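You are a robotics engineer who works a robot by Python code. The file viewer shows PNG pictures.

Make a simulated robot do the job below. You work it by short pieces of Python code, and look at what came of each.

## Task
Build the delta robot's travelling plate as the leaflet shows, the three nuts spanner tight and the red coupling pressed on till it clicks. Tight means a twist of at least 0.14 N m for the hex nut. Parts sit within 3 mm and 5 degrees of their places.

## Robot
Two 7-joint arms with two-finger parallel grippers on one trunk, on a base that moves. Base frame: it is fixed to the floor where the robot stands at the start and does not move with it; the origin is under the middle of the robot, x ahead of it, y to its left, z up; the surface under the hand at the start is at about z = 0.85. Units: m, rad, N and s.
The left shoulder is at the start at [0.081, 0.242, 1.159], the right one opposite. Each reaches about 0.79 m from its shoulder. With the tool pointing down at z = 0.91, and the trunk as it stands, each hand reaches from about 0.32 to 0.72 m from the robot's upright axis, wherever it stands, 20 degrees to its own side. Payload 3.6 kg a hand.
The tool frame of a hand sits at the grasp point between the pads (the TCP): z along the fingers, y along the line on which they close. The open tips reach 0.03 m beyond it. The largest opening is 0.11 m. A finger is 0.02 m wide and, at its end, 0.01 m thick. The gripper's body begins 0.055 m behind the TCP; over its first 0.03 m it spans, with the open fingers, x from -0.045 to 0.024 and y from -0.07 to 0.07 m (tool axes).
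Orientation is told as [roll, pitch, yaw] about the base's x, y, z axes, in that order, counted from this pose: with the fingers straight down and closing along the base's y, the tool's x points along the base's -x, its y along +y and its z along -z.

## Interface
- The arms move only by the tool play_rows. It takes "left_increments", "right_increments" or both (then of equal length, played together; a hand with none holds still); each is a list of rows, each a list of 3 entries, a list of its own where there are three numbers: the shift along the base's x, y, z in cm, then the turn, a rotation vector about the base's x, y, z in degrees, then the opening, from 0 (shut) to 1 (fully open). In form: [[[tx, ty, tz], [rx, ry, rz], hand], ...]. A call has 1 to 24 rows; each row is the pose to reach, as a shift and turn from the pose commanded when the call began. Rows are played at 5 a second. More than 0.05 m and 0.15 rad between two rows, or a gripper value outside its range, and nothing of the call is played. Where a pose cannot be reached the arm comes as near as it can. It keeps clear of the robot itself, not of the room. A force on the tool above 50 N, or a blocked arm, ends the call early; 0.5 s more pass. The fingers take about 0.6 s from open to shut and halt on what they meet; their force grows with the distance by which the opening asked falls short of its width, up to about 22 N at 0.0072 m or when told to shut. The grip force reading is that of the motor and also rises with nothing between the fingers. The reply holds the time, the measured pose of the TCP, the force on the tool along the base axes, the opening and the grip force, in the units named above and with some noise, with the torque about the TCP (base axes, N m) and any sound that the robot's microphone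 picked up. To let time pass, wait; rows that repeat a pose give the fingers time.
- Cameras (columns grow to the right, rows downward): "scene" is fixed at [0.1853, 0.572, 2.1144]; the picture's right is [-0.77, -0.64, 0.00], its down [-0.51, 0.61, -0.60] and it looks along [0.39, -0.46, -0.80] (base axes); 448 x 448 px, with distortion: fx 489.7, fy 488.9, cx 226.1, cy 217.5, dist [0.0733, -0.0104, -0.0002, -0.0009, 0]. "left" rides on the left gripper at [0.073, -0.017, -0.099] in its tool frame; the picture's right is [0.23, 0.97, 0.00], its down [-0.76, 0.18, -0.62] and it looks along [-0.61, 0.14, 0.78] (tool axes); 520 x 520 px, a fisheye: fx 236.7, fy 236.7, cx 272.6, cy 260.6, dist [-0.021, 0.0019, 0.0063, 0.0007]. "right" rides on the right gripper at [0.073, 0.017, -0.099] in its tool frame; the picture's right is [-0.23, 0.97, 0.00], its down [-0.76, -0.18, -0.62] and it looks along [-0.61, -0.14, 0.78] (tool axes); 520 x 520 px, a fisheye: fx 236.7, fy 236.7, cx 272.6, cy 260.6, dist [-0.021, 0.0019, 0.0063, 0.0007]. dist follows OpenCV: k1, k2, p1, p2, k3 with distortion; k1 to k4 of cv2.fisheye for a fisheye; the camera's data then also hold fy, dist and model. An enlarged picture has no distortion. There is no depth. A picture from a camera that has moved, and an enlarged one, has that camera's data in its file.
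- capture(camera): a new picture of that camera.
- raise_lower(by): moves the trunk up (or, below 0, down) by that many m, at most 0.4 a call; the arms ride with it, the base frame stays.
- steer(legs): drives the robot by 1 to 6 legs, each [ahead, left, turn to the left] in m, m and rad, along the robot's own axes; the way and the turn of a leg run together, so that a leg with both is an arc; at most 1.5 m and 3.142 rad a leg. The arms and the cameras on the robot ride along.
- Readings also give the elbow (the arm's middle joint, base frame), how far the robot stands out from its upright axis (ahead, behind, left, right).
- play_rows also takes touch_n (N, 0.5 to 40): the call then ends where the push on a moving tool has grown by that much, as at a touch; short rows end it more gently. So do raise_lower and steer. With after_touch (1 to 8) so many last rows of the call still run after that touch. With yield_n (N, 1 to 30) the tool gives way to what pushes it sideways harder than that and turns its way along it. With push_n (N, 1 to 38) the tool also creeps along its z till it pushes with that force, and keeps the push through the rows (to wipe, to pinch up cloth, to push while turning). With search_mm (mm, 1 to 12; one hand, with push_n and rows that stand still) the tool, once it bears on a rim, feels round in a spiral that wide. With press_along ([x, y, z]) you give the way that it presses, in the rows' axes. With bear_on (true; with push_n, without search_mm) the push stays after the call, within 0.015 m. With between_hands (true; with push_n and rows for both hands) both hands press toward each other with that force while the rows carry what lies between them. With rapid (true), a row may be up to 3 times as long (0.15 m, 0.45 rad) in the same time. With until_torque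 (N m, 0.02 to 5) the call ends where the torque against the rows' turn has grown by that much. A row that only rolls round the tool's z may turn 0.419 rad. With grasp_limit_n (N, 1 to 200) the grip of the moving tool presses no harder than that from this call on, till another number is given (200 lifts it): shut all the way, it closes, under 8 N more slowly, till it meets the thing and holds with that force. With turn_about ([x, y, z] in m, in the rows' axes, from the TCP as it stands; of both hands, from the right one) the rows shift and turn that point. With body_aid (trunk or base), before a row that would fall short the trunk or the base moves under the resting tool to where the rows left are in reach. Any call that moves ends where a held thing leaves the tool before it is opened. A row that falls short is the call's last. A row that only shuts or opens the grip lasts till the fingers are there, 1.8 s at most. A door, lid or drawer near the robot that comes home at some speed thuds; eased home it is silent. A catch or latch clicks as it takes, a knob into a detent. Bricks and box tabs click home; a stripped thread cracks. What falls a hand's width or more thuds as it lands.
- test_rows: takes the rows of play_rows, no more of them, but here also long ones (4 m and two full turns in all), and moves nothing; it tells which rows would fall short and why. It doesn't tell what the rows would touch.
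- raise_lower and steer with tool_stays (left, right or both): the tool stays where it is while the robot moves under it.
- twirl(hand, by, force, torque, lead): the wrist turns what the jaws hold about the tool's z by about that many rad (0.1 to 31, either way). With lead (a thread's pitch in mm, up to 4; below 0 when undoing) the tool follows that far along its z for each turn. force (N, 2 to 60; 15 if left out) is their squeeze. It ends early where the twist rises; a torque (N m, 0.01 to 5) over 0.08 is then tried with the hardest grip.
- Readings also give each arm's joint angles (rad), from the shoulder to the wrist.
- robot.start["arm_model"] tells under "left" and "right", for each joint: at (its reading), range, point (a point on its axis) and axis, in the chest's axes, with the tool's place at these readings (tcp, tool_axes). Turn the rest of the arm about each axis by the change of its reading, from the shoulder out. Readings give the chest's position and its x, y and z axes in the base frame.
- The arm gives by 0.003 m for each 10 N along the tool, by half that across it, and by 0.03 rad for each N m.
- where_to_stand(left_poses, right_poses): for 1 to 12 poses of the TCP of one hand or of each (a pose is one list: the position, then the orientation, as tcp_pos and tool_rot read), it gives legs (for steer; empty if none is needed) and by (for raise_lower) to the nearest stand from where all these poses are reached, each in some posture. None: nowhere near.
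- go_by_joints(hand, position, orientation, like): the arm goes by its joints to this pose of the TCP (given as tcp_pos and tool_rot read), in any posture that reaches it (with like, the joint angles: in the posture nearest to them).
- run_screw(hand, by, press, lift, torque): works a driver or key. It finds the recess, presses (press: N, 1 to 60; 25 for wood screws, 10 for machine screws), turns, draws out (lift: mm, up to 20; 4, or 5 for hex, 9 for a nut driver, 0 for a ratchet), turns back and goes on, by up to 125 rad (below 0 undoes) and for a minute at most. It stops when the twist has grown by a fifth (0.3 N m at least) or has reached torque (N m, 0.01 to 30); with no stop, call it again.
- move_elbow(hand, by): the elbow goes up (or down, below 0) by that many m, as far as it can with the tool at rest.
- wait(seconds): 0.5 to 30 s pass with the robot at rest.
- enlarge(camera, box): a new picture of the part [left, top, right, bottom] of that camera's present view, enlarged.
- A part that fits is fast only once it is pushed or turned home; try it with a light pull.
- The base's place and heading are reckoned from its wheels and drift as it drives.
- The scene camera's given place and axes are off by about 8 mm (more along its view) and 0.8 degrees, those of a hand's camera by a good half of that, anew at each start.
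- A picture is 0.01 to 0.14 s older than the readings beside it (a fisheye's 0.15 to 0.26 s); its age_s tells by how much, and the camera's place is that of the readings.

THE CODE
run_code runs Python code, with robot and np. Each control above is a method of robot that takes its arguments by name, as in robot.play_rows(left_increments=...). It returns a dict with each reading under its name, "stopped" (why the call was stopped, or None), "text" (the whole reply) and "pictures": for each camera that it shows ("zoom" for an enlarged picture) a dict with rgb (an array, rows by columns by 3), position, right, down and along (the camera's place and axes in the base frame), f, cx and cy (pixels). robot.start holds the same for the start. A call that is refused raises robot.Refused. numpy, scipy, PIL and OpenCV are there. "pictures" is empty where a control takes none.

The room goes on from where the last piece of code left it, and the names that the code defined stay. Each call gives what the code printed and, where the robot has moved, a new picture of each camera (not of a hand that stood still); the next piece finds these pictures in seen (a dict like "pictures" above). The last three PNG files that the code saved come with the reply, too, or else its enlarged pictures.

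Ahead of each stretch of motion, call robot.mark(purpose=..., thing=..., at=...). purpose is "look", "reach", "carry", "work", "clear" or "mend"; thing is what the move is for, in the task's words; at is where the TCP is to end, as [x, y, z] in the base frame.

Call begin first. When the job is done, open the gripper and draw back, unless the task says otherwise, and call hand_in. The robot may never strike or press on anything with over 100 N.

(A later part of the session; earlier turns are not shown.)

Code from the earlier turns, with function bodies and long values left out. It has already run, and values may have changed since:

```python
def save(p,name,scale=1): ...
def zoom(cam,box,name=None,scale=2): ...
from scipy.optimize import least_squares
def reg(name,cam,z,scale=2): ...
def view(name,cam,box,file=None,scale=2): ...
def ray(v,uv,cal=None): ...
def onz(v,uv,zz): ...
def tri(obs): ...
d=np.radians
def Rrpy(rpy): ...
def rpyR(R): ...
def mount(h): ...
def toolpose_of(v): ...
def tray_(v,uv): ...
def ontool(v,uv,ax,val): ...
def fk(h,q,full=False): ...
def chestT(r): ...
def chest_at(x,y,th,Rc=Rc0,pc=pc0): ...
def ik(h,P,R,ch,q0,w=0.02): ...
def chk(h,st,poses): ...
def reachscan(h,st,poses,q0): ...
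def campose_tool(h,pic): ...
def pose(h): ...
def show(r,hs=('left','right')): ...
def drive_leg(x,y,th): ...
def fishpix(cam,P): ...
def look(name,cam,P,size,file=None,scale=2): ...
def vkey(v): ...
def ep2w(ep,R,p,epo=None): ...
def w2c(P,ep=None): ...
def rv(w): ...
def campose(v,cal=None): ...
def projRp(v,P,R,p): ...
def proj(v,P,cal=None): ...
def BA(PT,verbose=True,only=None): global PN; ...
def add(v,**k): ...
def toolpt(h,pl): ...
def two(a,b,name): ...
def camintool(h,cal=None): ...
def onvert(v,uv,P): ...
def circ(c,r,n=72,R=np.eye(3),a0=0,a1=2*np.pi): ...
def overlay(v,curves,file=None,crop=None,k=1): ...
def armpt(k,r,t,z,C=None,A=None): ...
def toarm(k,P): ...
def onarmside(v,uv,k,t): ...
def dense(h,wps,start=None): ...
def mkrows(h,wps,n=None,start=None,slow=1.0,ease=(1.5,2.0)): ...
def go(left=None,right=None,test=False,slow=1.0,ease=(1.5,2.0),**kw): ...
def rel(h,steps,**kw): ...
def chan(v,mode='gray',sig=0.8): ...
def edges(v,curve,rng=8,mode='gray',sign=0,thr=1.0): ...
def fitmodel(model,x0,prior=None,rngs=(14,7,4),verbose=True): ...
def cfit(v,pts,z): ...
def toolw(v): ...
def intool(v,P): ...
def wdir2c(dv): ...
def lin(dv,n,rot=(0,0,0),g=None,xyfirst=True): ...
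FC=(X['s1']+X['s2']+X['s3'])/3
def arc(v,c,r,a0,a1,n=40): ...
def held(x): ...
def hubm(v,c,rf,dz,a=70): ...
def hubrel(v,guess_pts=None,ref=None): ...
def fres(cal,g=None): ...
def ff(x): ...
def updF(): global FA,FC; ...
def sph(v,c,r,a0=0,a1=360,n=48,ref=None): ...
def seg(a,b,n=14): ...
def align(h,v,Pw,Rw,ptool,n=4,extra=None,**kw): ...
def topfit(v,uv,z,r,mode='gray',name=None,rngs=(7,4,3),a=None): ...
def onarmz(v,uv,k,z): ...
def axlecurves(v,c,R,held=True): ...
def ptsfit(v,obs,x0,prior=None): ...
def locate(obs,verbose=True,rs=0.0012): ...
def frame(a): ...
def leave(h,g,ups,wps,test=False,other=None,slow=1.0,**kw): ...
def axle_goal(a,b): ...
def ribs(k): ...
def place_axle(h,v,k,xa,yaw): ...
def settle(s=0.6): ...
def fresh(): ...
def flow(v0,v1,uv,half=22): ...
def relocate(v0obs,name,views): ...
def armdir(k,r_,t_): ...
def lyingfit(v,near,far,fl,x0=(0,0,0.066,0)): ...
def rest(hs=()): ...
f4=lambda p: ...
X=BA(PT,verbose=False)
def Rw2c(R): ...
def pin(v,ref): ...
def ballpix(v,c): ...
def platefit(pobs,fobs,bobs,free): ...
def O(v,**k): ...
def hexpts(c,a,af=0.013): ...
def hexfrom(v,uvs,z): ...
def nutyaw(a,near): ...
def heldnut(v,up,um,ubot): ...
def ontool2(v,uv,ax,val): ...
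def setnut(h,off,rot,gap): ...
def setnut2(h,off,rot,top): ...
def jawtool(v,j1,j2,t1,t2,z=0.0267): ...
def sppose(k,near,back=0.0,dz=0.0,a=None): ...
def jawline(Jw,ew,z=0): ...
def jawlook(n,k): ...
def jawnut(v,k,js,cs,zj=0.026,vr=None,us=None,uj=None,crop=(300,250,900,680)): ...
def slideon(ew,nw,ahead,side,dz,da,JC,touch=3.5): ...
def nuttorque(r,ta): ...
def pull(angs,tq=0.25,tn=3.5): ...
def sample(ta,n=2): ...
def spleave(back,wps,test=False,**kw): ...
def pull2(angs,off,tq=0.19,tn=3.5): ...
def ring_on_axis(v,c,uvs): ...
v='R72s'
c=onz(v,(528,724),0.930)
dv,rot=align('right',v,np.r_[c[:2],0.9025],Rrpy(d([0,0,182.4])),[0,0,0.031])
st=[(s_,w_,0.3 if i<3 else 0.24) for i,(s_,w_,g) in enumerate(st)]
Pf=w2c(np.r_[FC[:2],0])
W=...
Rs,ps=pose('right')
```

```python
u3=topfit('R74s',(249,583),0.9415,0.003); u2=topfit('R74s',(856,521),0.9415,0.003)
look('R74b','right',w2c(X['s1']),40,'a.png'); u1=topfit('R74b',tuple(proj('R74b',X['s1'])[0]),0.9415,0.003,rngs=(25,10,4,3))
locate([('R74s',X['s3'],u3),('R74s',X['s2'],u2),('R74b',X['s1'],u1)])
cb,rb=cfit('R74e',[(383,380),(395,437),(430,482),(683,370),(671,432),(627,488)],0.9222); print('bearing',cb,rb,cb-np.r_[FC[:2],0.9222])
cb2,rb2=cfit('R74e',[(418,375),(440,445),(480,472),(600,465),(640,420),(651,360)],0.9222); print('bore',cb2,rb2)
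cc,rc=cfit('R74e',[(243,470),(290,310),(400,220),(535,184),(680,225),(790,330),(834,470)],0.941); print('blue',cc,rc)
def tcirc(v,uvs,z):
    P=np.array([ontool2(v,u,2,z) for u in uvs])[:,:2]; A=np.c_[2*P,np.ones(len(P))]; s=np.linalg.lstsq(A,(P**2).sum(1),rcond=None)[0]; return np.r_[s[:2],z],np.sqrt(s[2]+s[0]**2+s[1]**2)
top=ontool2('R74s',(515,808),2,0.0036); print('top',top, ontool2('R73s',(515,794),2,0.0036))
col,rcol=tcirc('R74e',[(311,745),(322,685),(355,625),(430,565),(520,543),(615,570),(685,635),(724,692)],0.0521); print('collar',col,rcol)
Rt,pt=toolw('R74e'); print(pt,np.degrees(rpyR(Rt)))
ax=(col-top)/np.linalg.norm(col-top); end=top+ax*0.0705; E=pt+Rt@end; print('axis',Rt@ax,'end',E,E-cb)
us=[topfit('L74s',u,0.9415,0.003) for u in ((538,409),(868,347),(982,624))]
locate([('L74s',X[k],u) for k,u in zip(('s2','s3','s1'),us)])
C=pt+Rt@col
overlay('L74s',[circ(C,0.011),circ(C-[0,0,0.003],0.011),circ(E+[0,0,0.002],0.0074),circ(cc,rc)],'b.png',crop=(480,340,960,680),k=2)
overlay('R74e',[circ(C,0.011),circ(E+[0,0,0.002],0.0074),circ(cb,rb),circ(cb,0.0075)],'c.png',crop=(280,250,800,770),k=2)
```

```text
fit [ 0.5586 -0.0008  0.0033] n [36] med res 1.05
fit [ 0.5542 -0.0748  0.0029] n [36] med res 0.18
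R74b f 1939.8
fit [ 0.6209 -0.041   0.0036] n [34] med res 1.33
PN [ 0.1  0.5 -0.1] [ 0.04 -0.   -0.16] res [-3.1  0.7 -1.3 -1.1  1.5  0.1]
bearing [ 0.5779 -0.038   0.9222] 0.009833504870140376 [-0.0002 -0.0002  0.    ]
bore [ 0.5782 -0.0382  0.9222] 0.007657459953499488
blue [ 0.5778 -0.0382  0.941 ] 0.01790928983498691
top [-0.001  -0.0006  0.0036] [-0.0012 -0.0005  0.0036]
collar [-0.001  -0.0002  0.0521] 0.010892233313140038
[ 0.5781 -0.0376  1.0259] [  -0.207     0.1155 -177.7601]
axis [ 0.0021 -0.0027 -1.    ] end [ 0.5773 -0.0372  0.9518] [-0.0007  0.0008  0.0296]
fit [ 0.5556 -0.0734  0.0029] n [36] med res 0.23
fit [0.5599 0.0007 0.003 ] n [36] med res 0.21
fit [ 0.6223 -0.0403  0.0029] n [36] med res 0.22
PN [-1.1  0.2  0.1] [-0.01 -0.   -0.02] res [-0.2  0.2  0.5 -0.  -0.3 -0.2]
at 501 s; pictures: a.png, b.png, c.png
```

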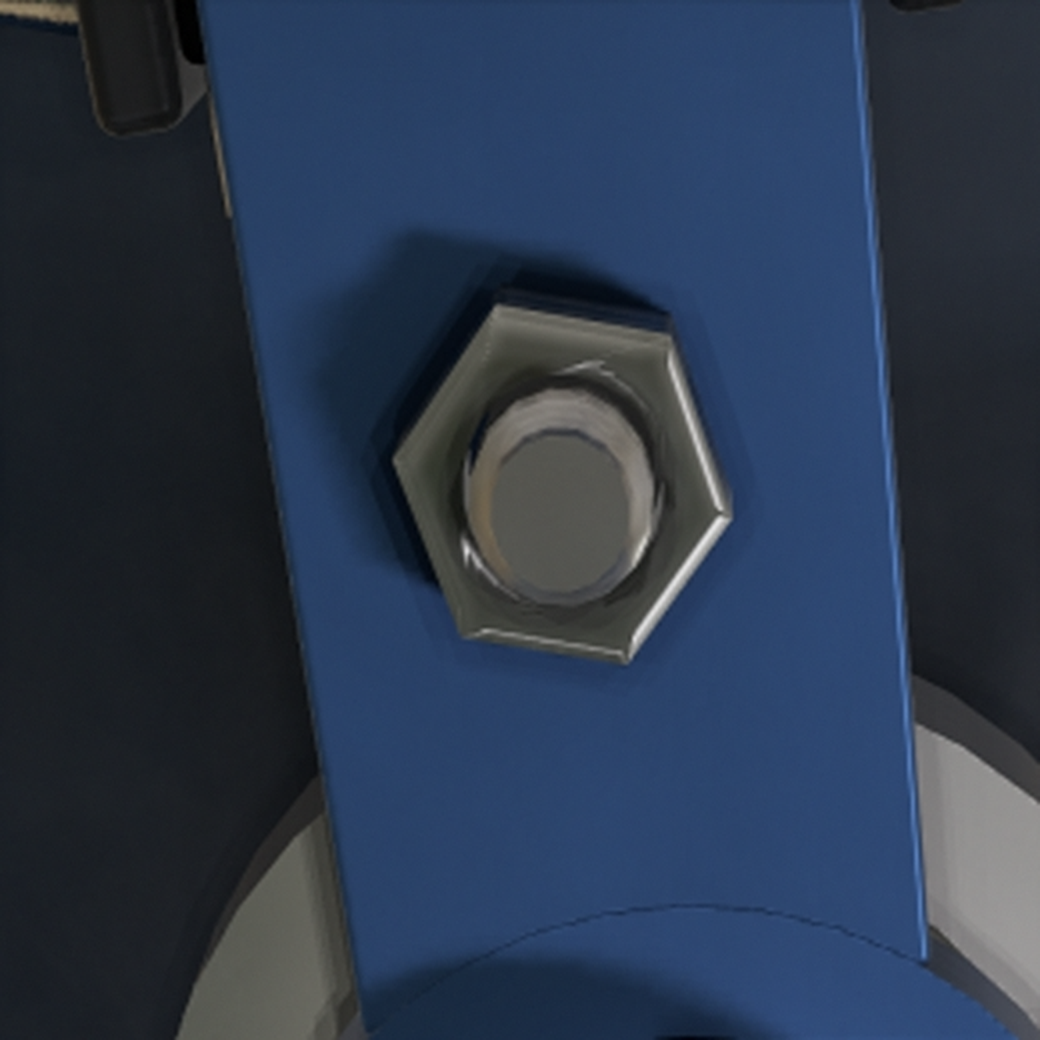

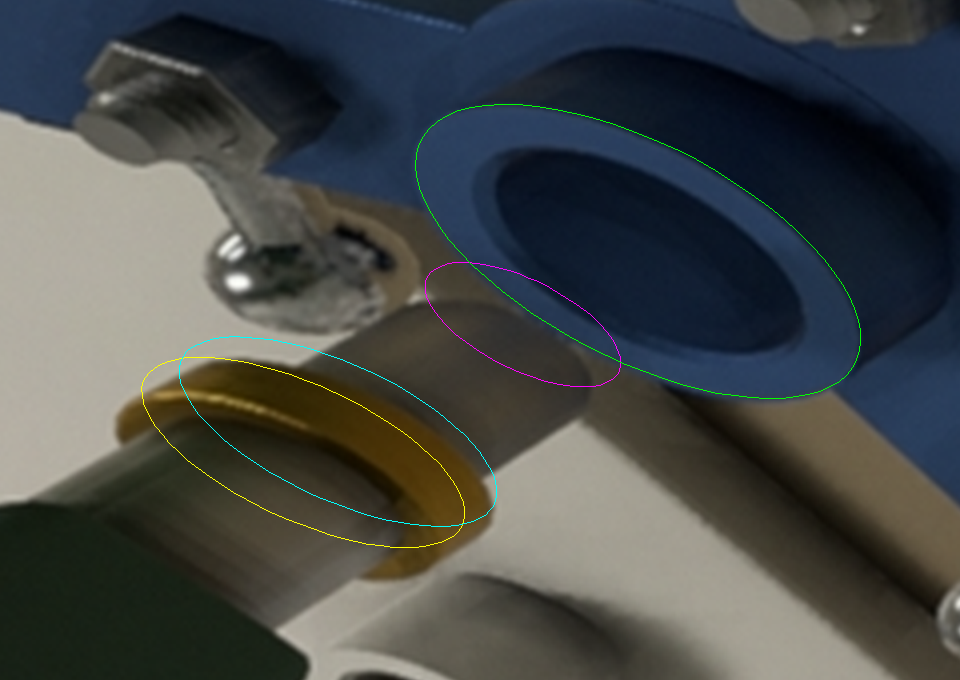

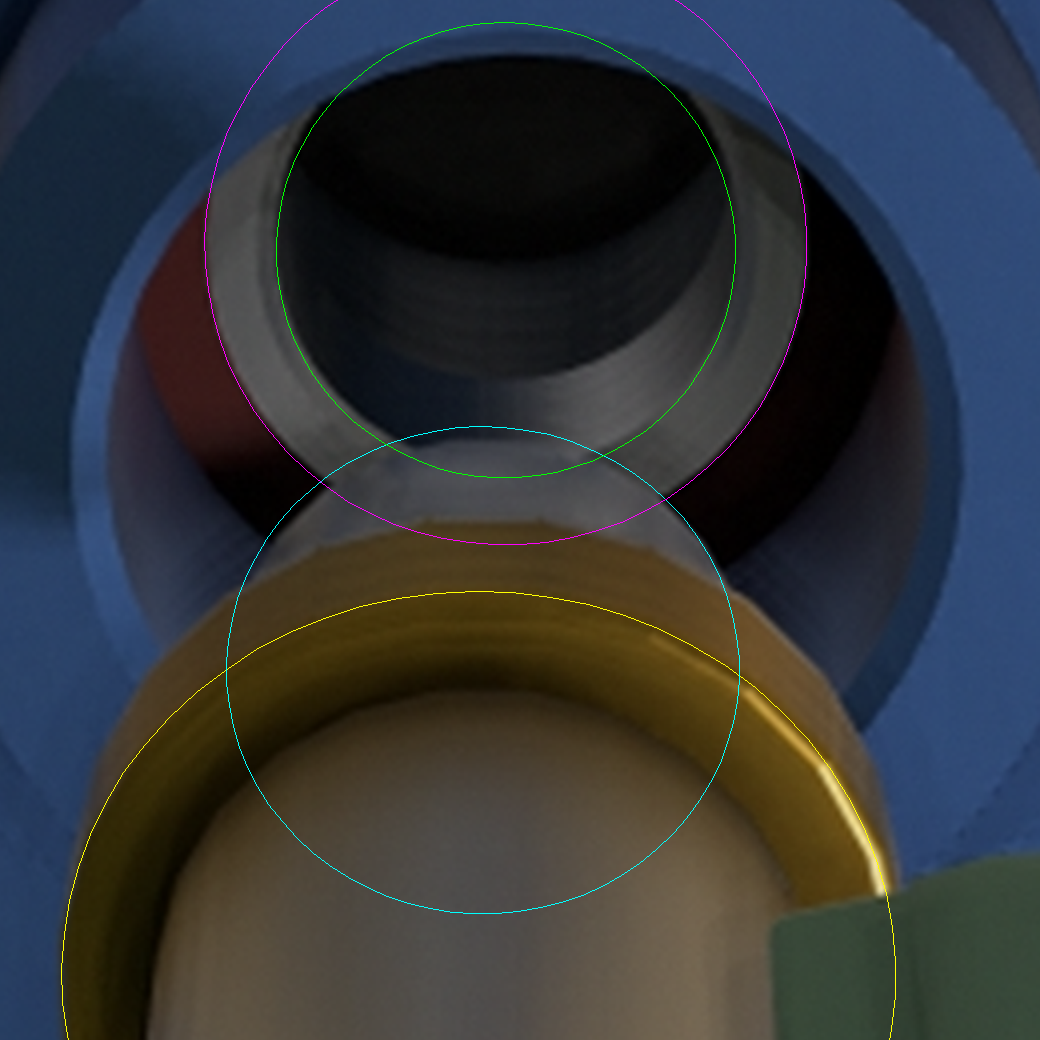

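```python
look('L74e','left',w2c(np.r_[FC[:2],0.965]),32,'a.png')
print(vkey('L74e'),vkey('L74s'))
look('R74t','right',w2c(X['s3']),30,'b.png'); look('R74u','right',w2c(X['s2']),30,'c.png')
```

```text
L74e f 1301.3
('left', 501.4) ('left', 501.4)
R74t f 1939.8
R74u f 1939.8
at 501 s; pictures: a.png, b.png, c.png
```

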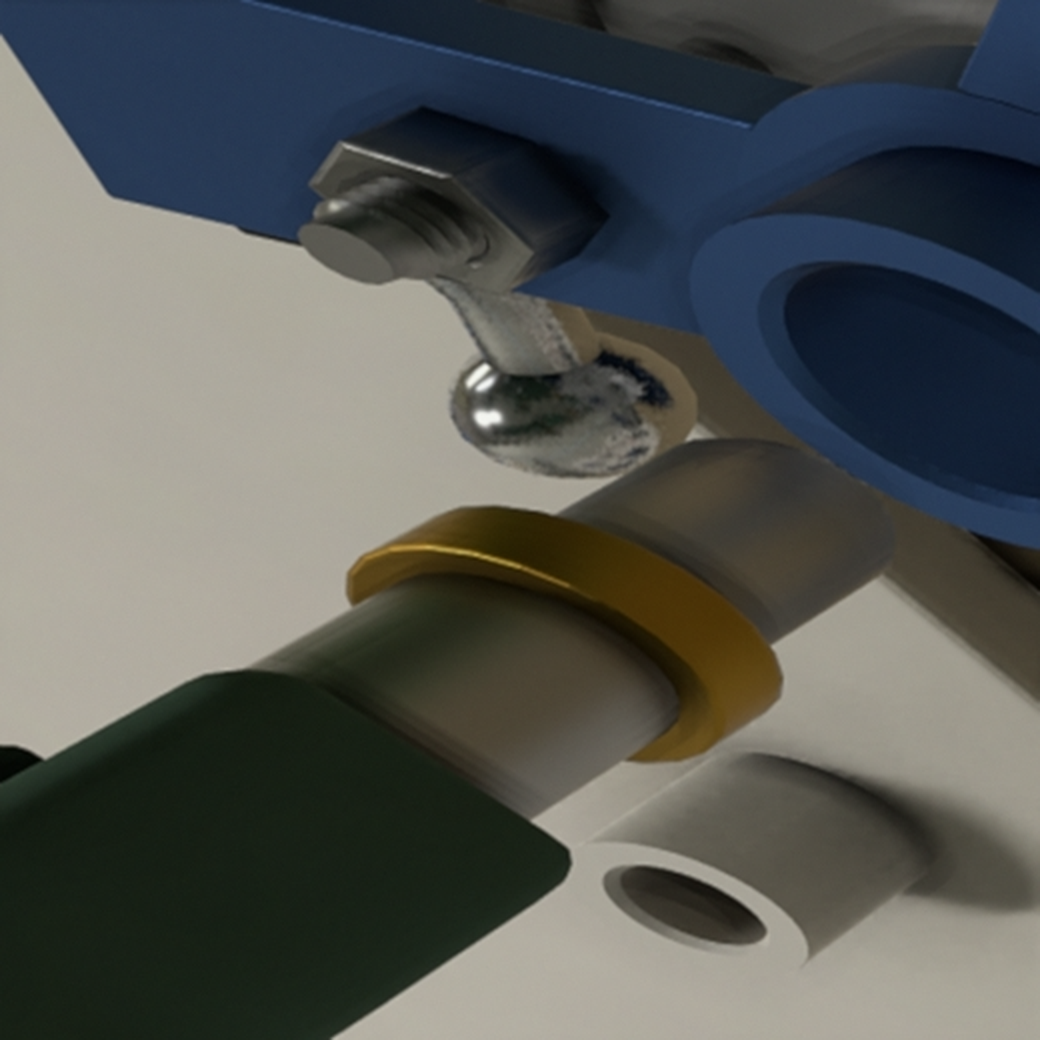

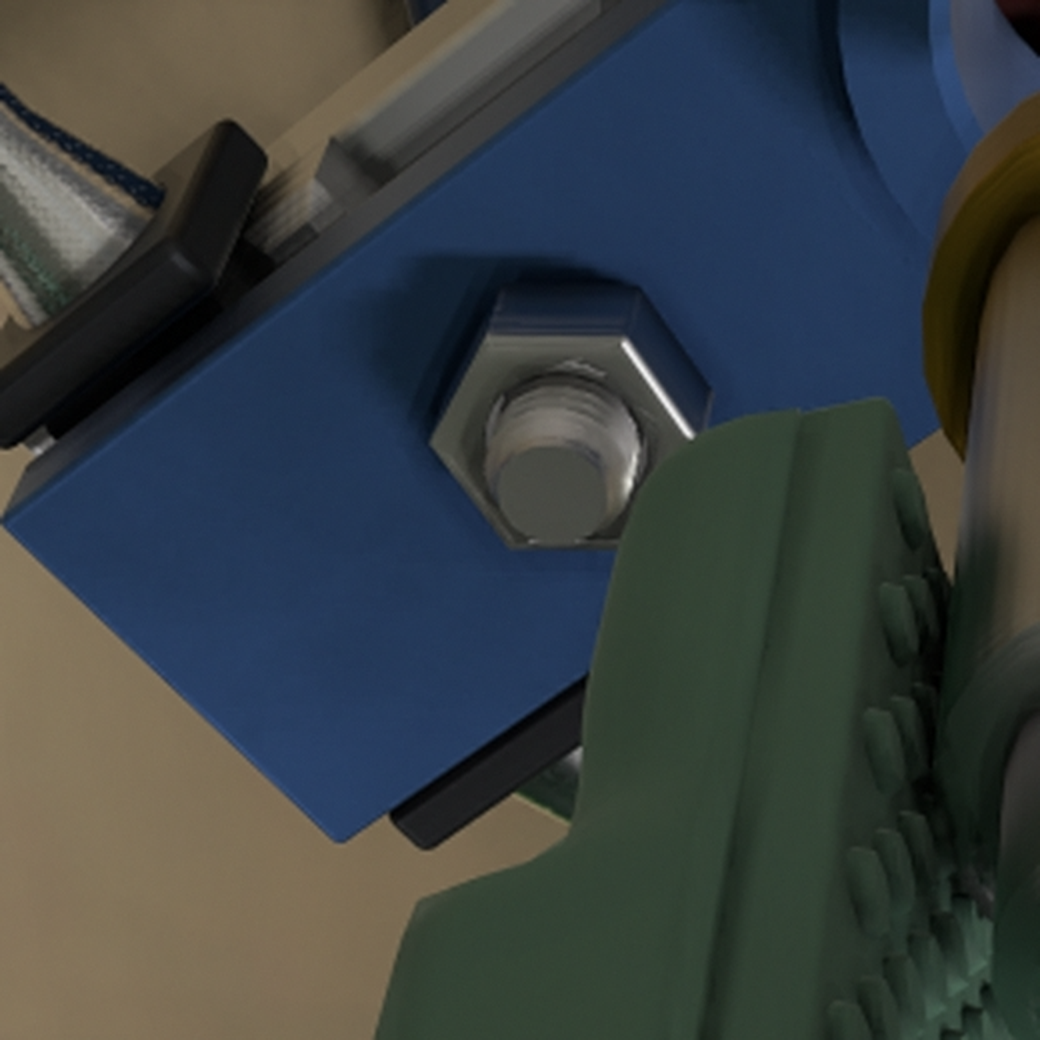

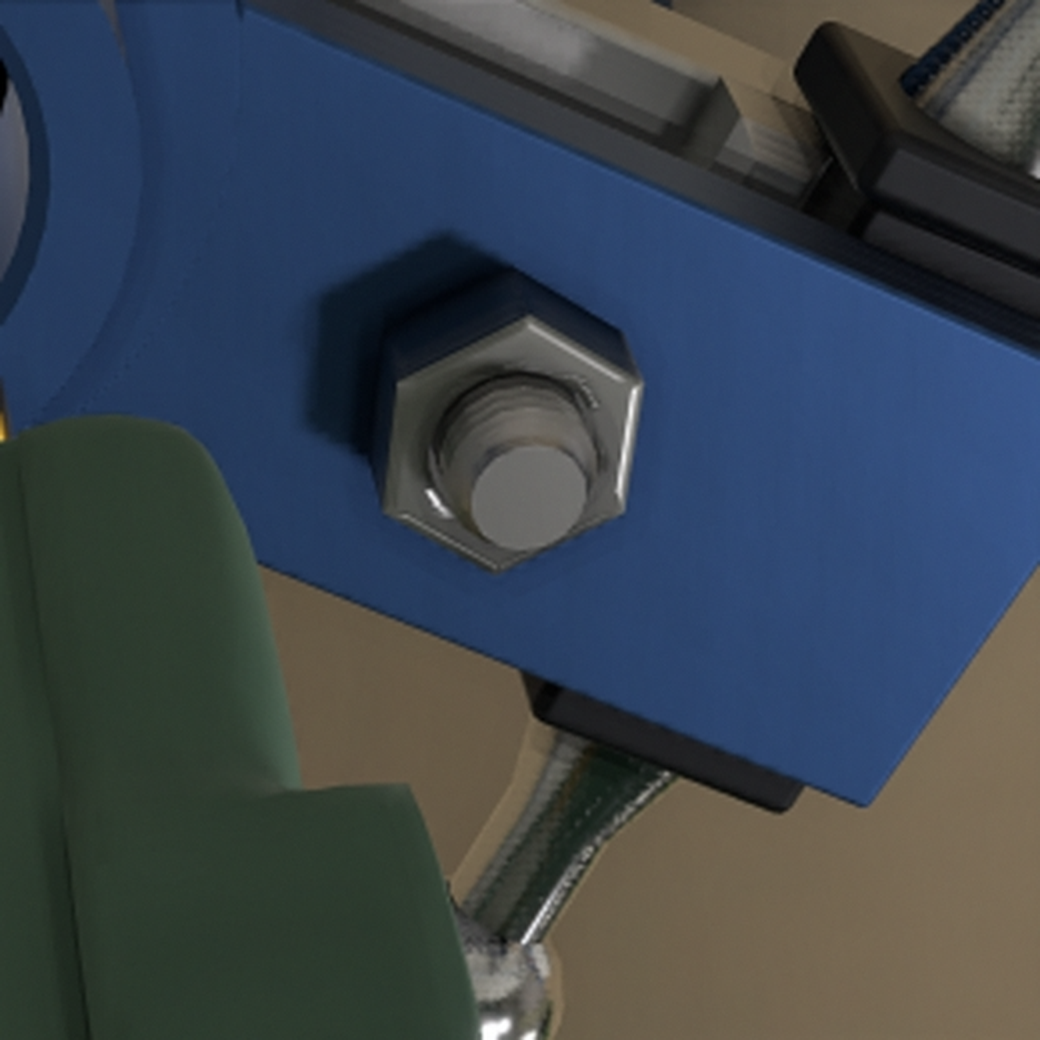

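```python
locate([('R74t',X['s3'],(551,494)),('R74u',X['s2'],(528,497)),('R74b',X['s1'],(560,513))])
cb,rb=cfit('R74e',[(383,380),(395,437),(430,482),(683,370),(671,432),(627,488)],0.9222); print('bearing',cb,rb)
def circ2(obs,x0):
    f=lambda x:[np.hypot(*(onz(v_,u,x[2])[:2]-x[:2]))-x[3] for v_,uvs in obs for u in uvs]
    s=least_squares(f,x0,x_scale=0.001); print(np.round(s.x,4),np.round(s.fun*1000,2)); return s.x
topR=[(311,745),(322,685),(355,625),(430,565),(520,543),(615,570),(685,635),(724,692)]
topL=[(347,585),(362,558),(410,545),(520,565),(600,600),(690,670),(717,725),(700,755),(660,762)]
x1=circ2([('R74e',topR),('L74e',topL)],[0.578,-0.038,0.975,0.011])
botR=[(325,650),(360,580),(420,537),(520,510),(610,528),(670,570),(712,630)]
botL=[(470,507),(560,515),(660,556),(740,615),(782,680)]
x2=circ2([('R74e',botR),('L74e',botL)],[0.578,-0.038,0.972,0.011])
Rt,pt=toolw('R74e'); print('collar in tool',intool('R74e',x1[:3]),pt)
T=tri([('R74s',(515,808)),('L74s',tuple(proj('L74s',x1[:3]+[0,0,0.0485])[0]))]); print(onz('R74s',(515,808),x1[2]+0.0485))
print('offset',x1[:2]-cb[:2],x2[:2]-cb[:2])
for z_ in (0.954,0.955,0.956,0.957):
    print(z_,[round(1000*np.hypot(*(onz('L74e',u,z_)[:2]-x2[:2])),1) for u in [(740,438),(800,448),(860,485),(893,535)]])
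```

```text
PN [ 0.   1.2 -0.6] [-0.03  0.02  0.1 ] res [ 1.9  0.2 -0.6  0.9 -1.  -0.9]
bearing [ 0.5779 -0.0379  0.9222] 0.00981063724737159
[ 0.5785 -0.0373  0.9771  0.0108] [-0.07 -0.13 -0.07  0.14  0.33  0.01 -0.4   0.03  0.02 -0.02  0.06  0.12  0.12 -0.21 -0.15  0.16  0.07]
[ 0.5785 -0.0374  0.9721  0.0108] [-0.05  0.12 -0.07  0.03  0.05 -0.03 -0.02 -0.1   0.17  0.07 -0.23  0.06]
collar in tool [0.0005 0.0002 0.0483] [ 0.578  -0.0373  1.0254]
[ 0.5796 -0.0373  1.0256]
offset [0.0006 0.0006] [0.0006 0.0005]
0.954 [np.float64(5.8), np.float64(3.4), np.float64(2.4), np.float64(5.9)]
0.955 [np.float64(5.5), np.float64(4.5), np.float64(3.9), np.float64(5.6)]
0.956 [np.float64(5.8), np.float64(5.8), np.float64(5.5), np.float64(5.9)]
0.957 [np.float64(6.5), np.float64(7.3), np.float64(7.1), np.float64(6.6)]
at 501 s; pictures: none, as the robot has not moved
```

```python
Rt,pt=toolw('R74e'); rp=np.degrees(rpyR(Rt)); print(rp)
rot=np.array([0.15,-0.1,0]); 
dxy=wdir2c([-0.0006,-0.00055,0])
Rs,ps=pose('right'); ta=(Rs@np.array([0,0,0.06])).tolist()
zs=[0.003,0.008,0.013,0.018,0.023,0.028,0.031,0.033,0.035,0.037,0.040,0.043,0.046,0.048,0.0492,0.0502,0.0512]
r=rel('right',[([dxy[0]*min(1,(i+1)/2),dxy[1]*min(1,(i+1)/2),-z_],rot*min(1,(i+1)/2),None) for i,z_ in enumerate(zs)],touch_n=6,turn_about=ta)
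print('down',ps[2]-pose('right')[1][2])
Rs,ps=pose('right')
look('R75s','right',ps+[0,0,-0.04],110,'a.png')
look('L75s','left',w2c(np.r_[FC[:2],0.95]),45,'c.png')
```

```text
[  -0.1435    0.0926 -177.5008]
t 505.1 stopped: None
right [0.5835, -0.0344, 0.9758] [  -0.4     0.11 -176.99] F [1.4, 0.5, 4.1] T [0.04, -0.06, -0.01] gap 0.0164 22.1 q [1.862, 0.133, -1.655, 1.859, -2.025, 1.765, 0.862]
  > right joints allow a turn about the tool's z of: [2.618, -3.84]
down 0.049654276268605524
R75s f 1030.5
L75s f 967.0
at 505 s; pictures: scene, right, a.png, c.png
```

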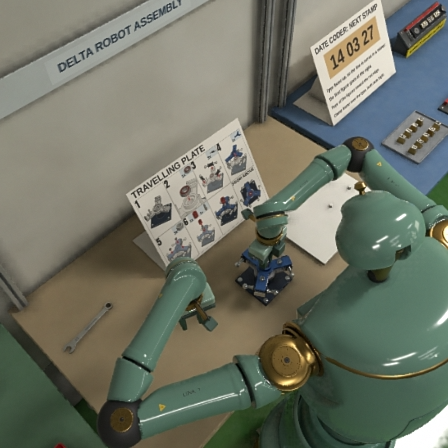

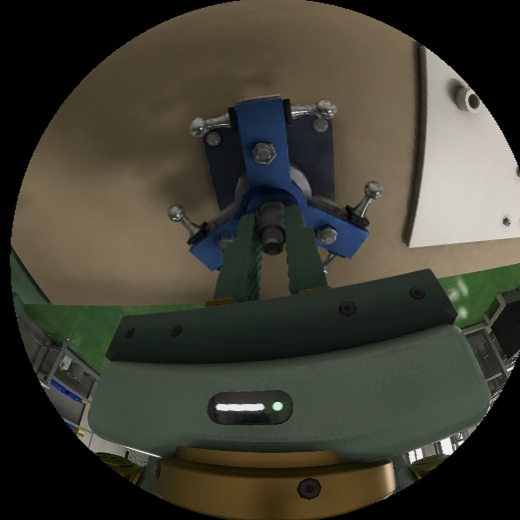

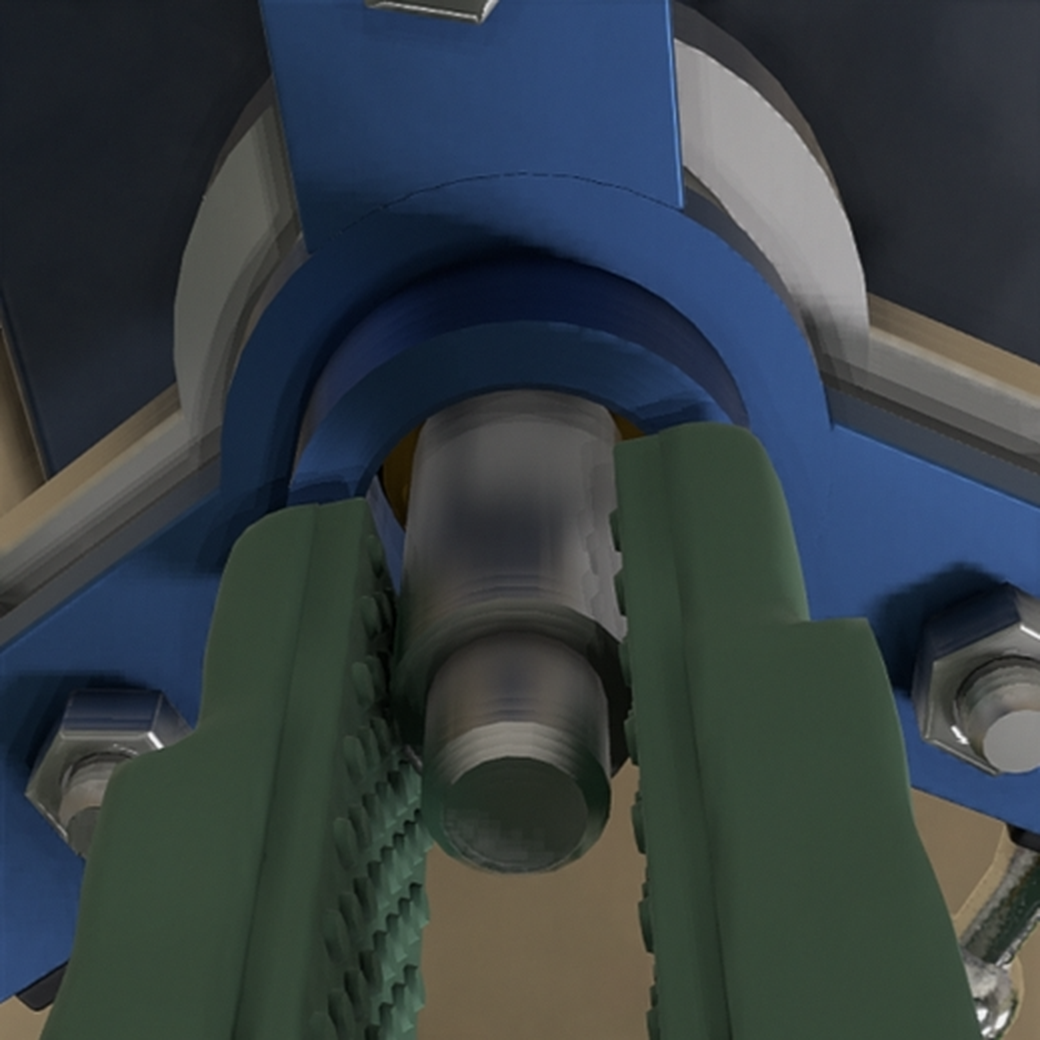

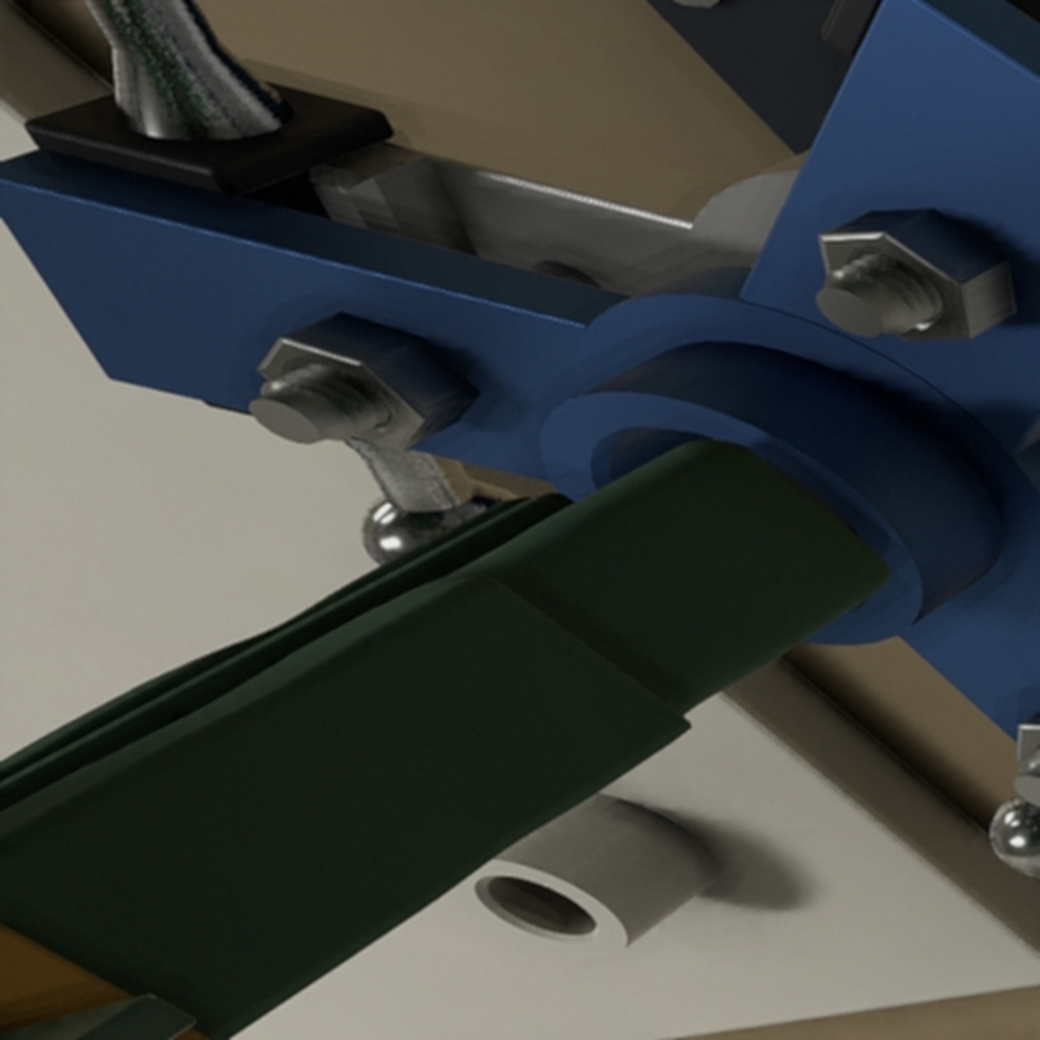

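```python
Cc=tri([('R71c',(544,621)),('R48c',(562,625))]); Pg=tri([('R71c',(192,523)),('R48c',(520,285))]); print(Cc,Pg,np.degrees(np.arctan2(*(Pg-Cc)[1::-1])),np.linalg.norm((Pg-Cc)[:2]))
x=circ2([('R71c',[(408,690),(450,590),(540,520),(630,499),(683,545),(640,640),(550,712),(460,738)]),('R48c',[(400,680),(470,600),(580,548),(680,534),(732,565),(660,650),(550,698),(450,711)])],[*Cc,0.012])
xi=circ2([('R71c',[(470,662),(510,595),(590,560),(616,585),(570,655),(500,687)]),('R48c',[(472,660),(520,610),(615,579),(650,598),(590,650),(500,673)])],[*Cc,0.007])
for z_ in (0.8585,0.8595,0.8605): print(z_,[round(1000*np.hypot(*(onz('R48c',u,z_)[:2]-x[:2])),1) for u in [(152,505),(200,440),(290,388),(370,371)]])
Pc=w2c(x[:3]); print(Pc)
W=[([0.59,-0.06,1.03],[0,0,183],0.3),([0.62,-0.2,1.03],[0,0,178],0.36),([Pc[0]-0.004,Pc[1]+0.05,0.985],[0,0,170],0.4),([Pc[0],Pc[1],0.945],[0,0,168],0.4)]
leave('right',0.26,[0.008,0.024,0.04],W,test=True)
```

```text
[ 0.6465 -0.4746  0.8922] [ 0.6601 -0.4428  0.874 ] 66.81420064184094 0.03460697522317005
[ 0.6463 -0.4745  0.8922  0.0137] [-0.63  0.04 -0.11 -0.59 -0.08  0.45  0.37 -0.01 -0.38  0.38  0.77  0.05 -0.21  0.47  0.13 -0.65]
[ 0.6461 -0.4748  0.8921  0.0072] [-0.26 -0.57 -0.26  0.21  0.4   0.33 -0.15  0.21  0.51  0.27 -0.19 -0.49]
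0.8585 [np.float64(11.8), np.float64(7.0), np.float64(8.5), np.float64(12.1)]
0.8595 [np.float64(11.8), np.float64(8.6), np.float64(9.7), np.float64(12.1)]
0.8605 [np.float64(12.1), np.float64(10.2), np.float64(11.0), np.float64(12.4)]
[ 0.656  -0.4689  0.8922]
18 every row is in reach
at 505 s; pictures: scene
```

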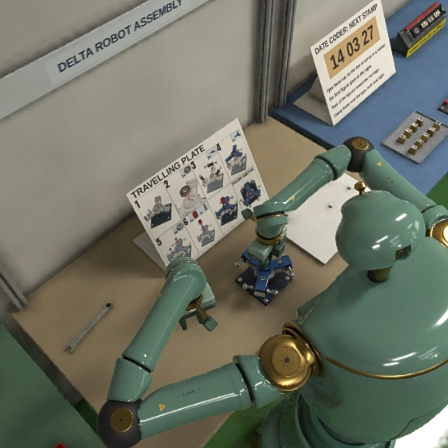

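```python
W=[([0.59,-0.06,1.03],[0,0,188],0.3),([0.62,-0.2,1.025],[0,0,207],0.36),([Pc[0]-0.004,Pc[1]+0.05,0.985],[0,0,230],0.4),([Pc[0],Pc[1],0.945],[0,0,235],0.4)]
leave('right',0.26,[0.008,0.024,0.04],W,test=True)
robot.mark(purpose='reach',thing='red coupling',at=[float(Pc[0]),float(Pc[1]),0.9])
leave('right',0.26,[0.008,0.024,0.04],W)
rest(('right',))
look('R76c','right',Pc-[0,0,0.012],100,'a.png')
look('L76s','left',w2c(np.r_[FC[:2],0.953]),50,'b.png')
look('S76','scene',np.r_[FC[:2],0.94],44,'c.png')
```

```text
17 every row is in reach
t 509.6 stopped: None
right [0.6549, -0.4688, 0.9443] [  -0.11    0.11 -125.02] F [-0.1, -0.2, 0.2] T [0.0, -0.04, -0.03] gap 0.044 0.0 q [1.946, 0.901, -1.969, 1.41, -1.888, 1.623, -1.237]
  > right joints allow a turn about the tool's z of: [4.363, -1.745]
t 510.1 stopped: None
right [0.655, -0.4687, 0.9445] [  -0.11    0.11 -125.13] F [-0.4, -0.4, -0.4] T [0.0, 0.03, -0.02] gap 0.044 0.0 q [1.946, 0.901, -1.967, 1.412, -1.888, 1.623, -1.234]
R76c f 1101.6
L76s f 853.7
S76 f 4988.6
at 510 s; pictures: scene, right, a.png, b.png, c.png
```

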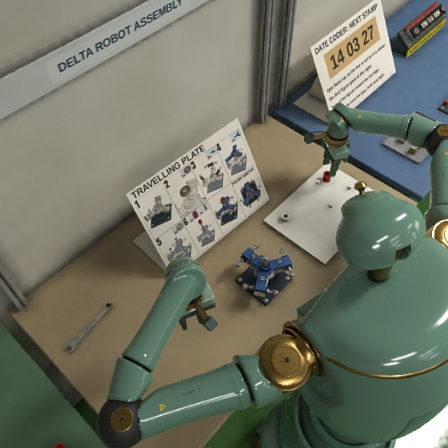

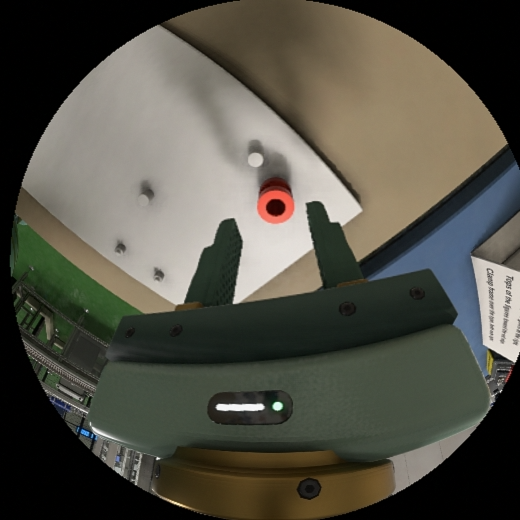

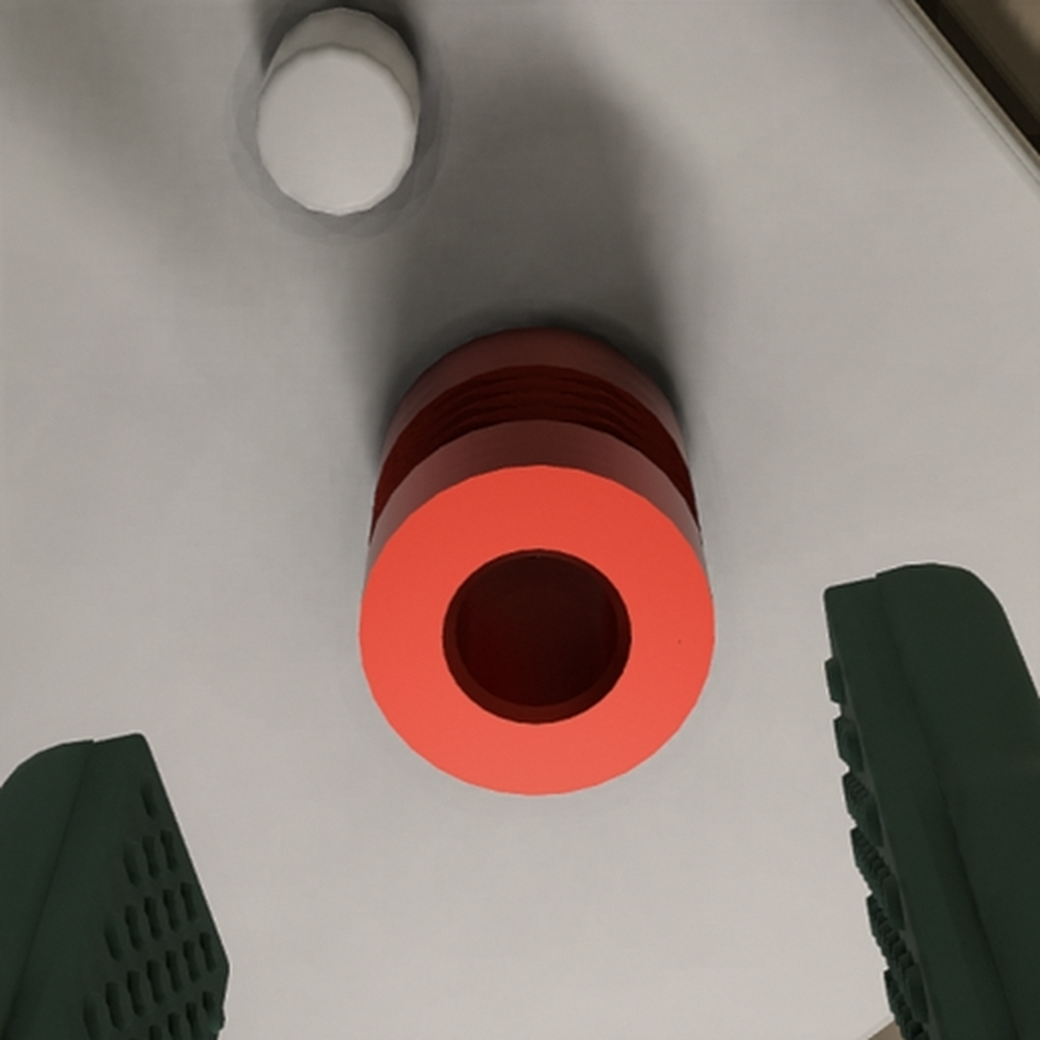

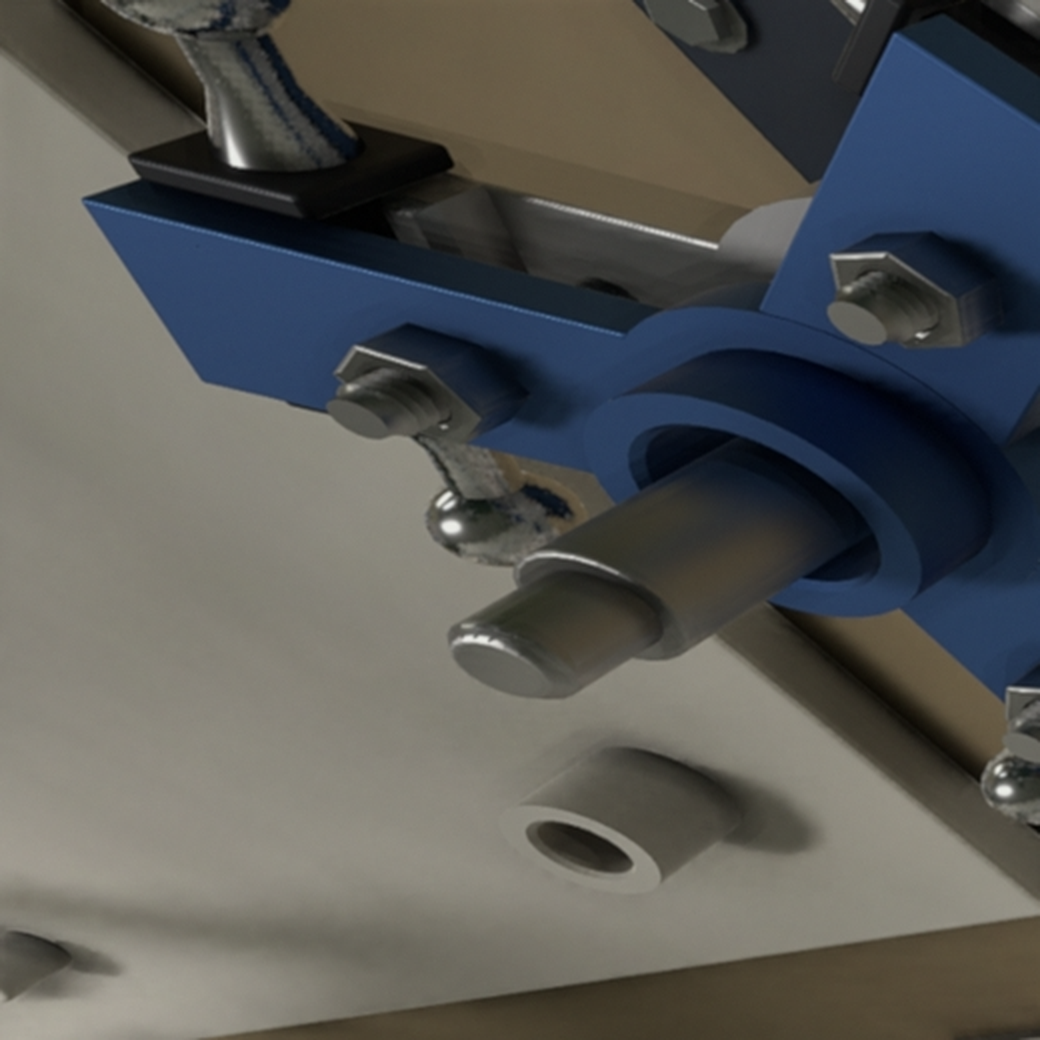

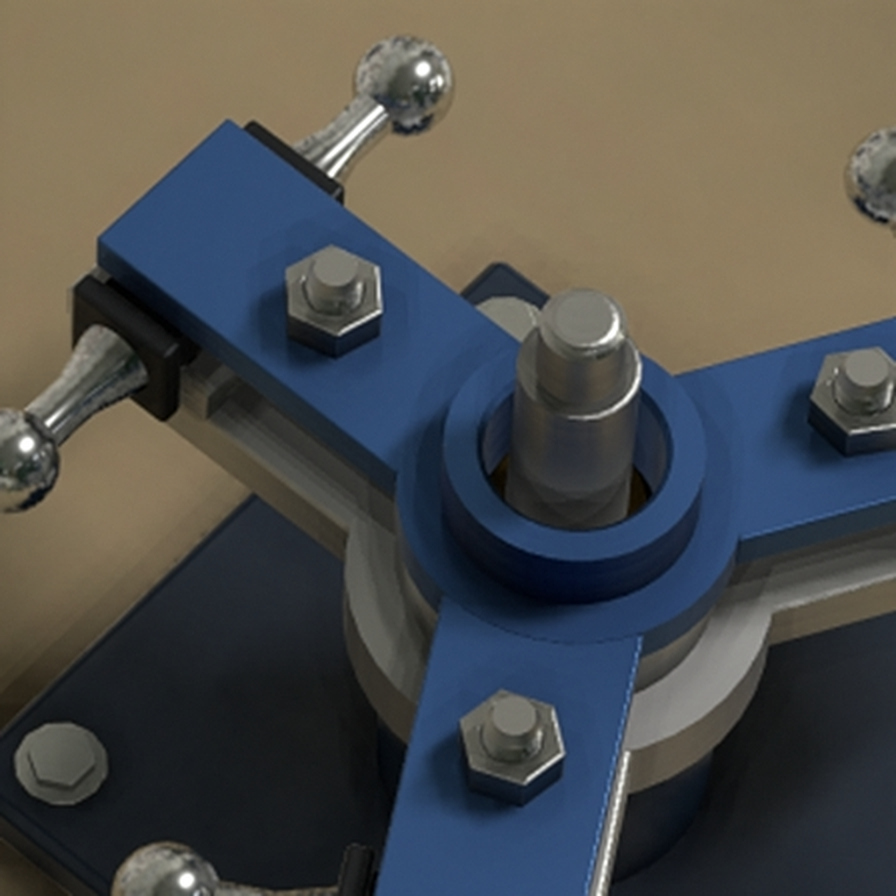

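```python
v='R76c'
topu=[(359,635),(410,515),(537,464),(664,512),(715,630),(664,750),(537,796),(410,750)]
for zt in (0.889,0.890,0.891,0.892):
    c,r_=cfit(v,topu,zt); f=lambda x:[np.hypot(*(onz(v,u,x[0])[:2]-c[:2]))-r_ for u in [(392,425),(430,372),(535,327),(640,370),(676,420)]]
    s=least_squares(f,[0.86],x_scale=0.001); print(c,round(r_,4),'base z',np.round(s.x,4),np.round(s.fun*1000,2))
print(tri([(v,(537,633)),('R71c',(544,621)),('R48c',(562,625))]))
ci,ri=cfit(v,[(443,637),(537,549),(631,634),(537,724)],0.8905); print(ri)
us=[topfit('L76s',u,0.9415,0.003) for u in ((357,418),(856,323))]
locate([('L76s',X[k],u) for k,u in zip(('s2','s3'),us)])
print('shaft top z',onvert('L76s',(499,668),FC[:2]) if True else None)
print(ring_on_axis('L76s',FC,[(515,578),(545,554),(600,565),(690,635),(650,659)]))
```

```text
[ 0.6438 -0.4785  0.889 ] 0.0139 base z [0.8596] [-0.27 -0.17  0.31 -0.04 -0.18]
[ 0.6442 -0.4782  0.89  ] 0.0138 base z [0.8608] [-0.27 -0.17  0.31 -0.04 -0.18]
[ 0.6445 -0.4779  0.891 ] 0.0137 base z [0.862] [-0.27 -0.17  0.3  -0.04 -0.18]
[ 0.6449 -0.4776  0.892 ] 0.0136 base z [0.8631] [-0.27 -0.17  0.3  -0.04 -0.18]
[ 0.6461 -0.4763  0.8916]
0.007236906928923836
fit [ 0.5556 -0.0736  0.0029] n [36] med res 0.2
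fit [0.5599 0.0007 0.003 ] n [36] med res 0.2
PN [-1.2  0.7  0.5] [ 0.    0.   -0.01] res [-0.1 -0.2  0.1  0.2]
shaft top z [ 0.5781 -0.0379  0.9746]
(array([1.1339, 0.3034]), array([0., 0., 0., 0., 0.]))
at 510 s; pictures: none, as the robot has not moved
```

```python
c,r_=cfit(v,topu,0.8897)
dv,rot=align('right',v,np.r_[c[:2],0.8655],Rrpy(d([0,0,234.4])),[0,0,0.031])
st=lin(dv,6,rot); st=[(s_,w_,0.4 if i<3 else 0.34) for i,(s_,w_,g) in enumerate(st)]
r=rel('right',st+[(dv,rot,None),(dv,rot,0.0)])
Rs,ps=pose('right')
look('R77c','right',ps-[0,0,0.02],110,'a.png')
```

```text
shift [ 0.0007 -0.0023 -0.0484] turn [-0.0526 -0.0442 -0.0134]
t 512.2 stopped: None
right [0.6566, -0.4721, 0.8943] [   0.29    0.   -124.96] F [0.1, -0.2, 0.1] T [0.01, 0.02, -0.01] gap 0.0258 21.8 q [1.834, 0.888, -1.957, 1.379, -1.894, 1.508, -1.194]
  > right joints allow a turn about the tool's z of: [4.363, -1.745]
R77c f 1050.1
at 512 s; pictures: scene, right, a.png
```

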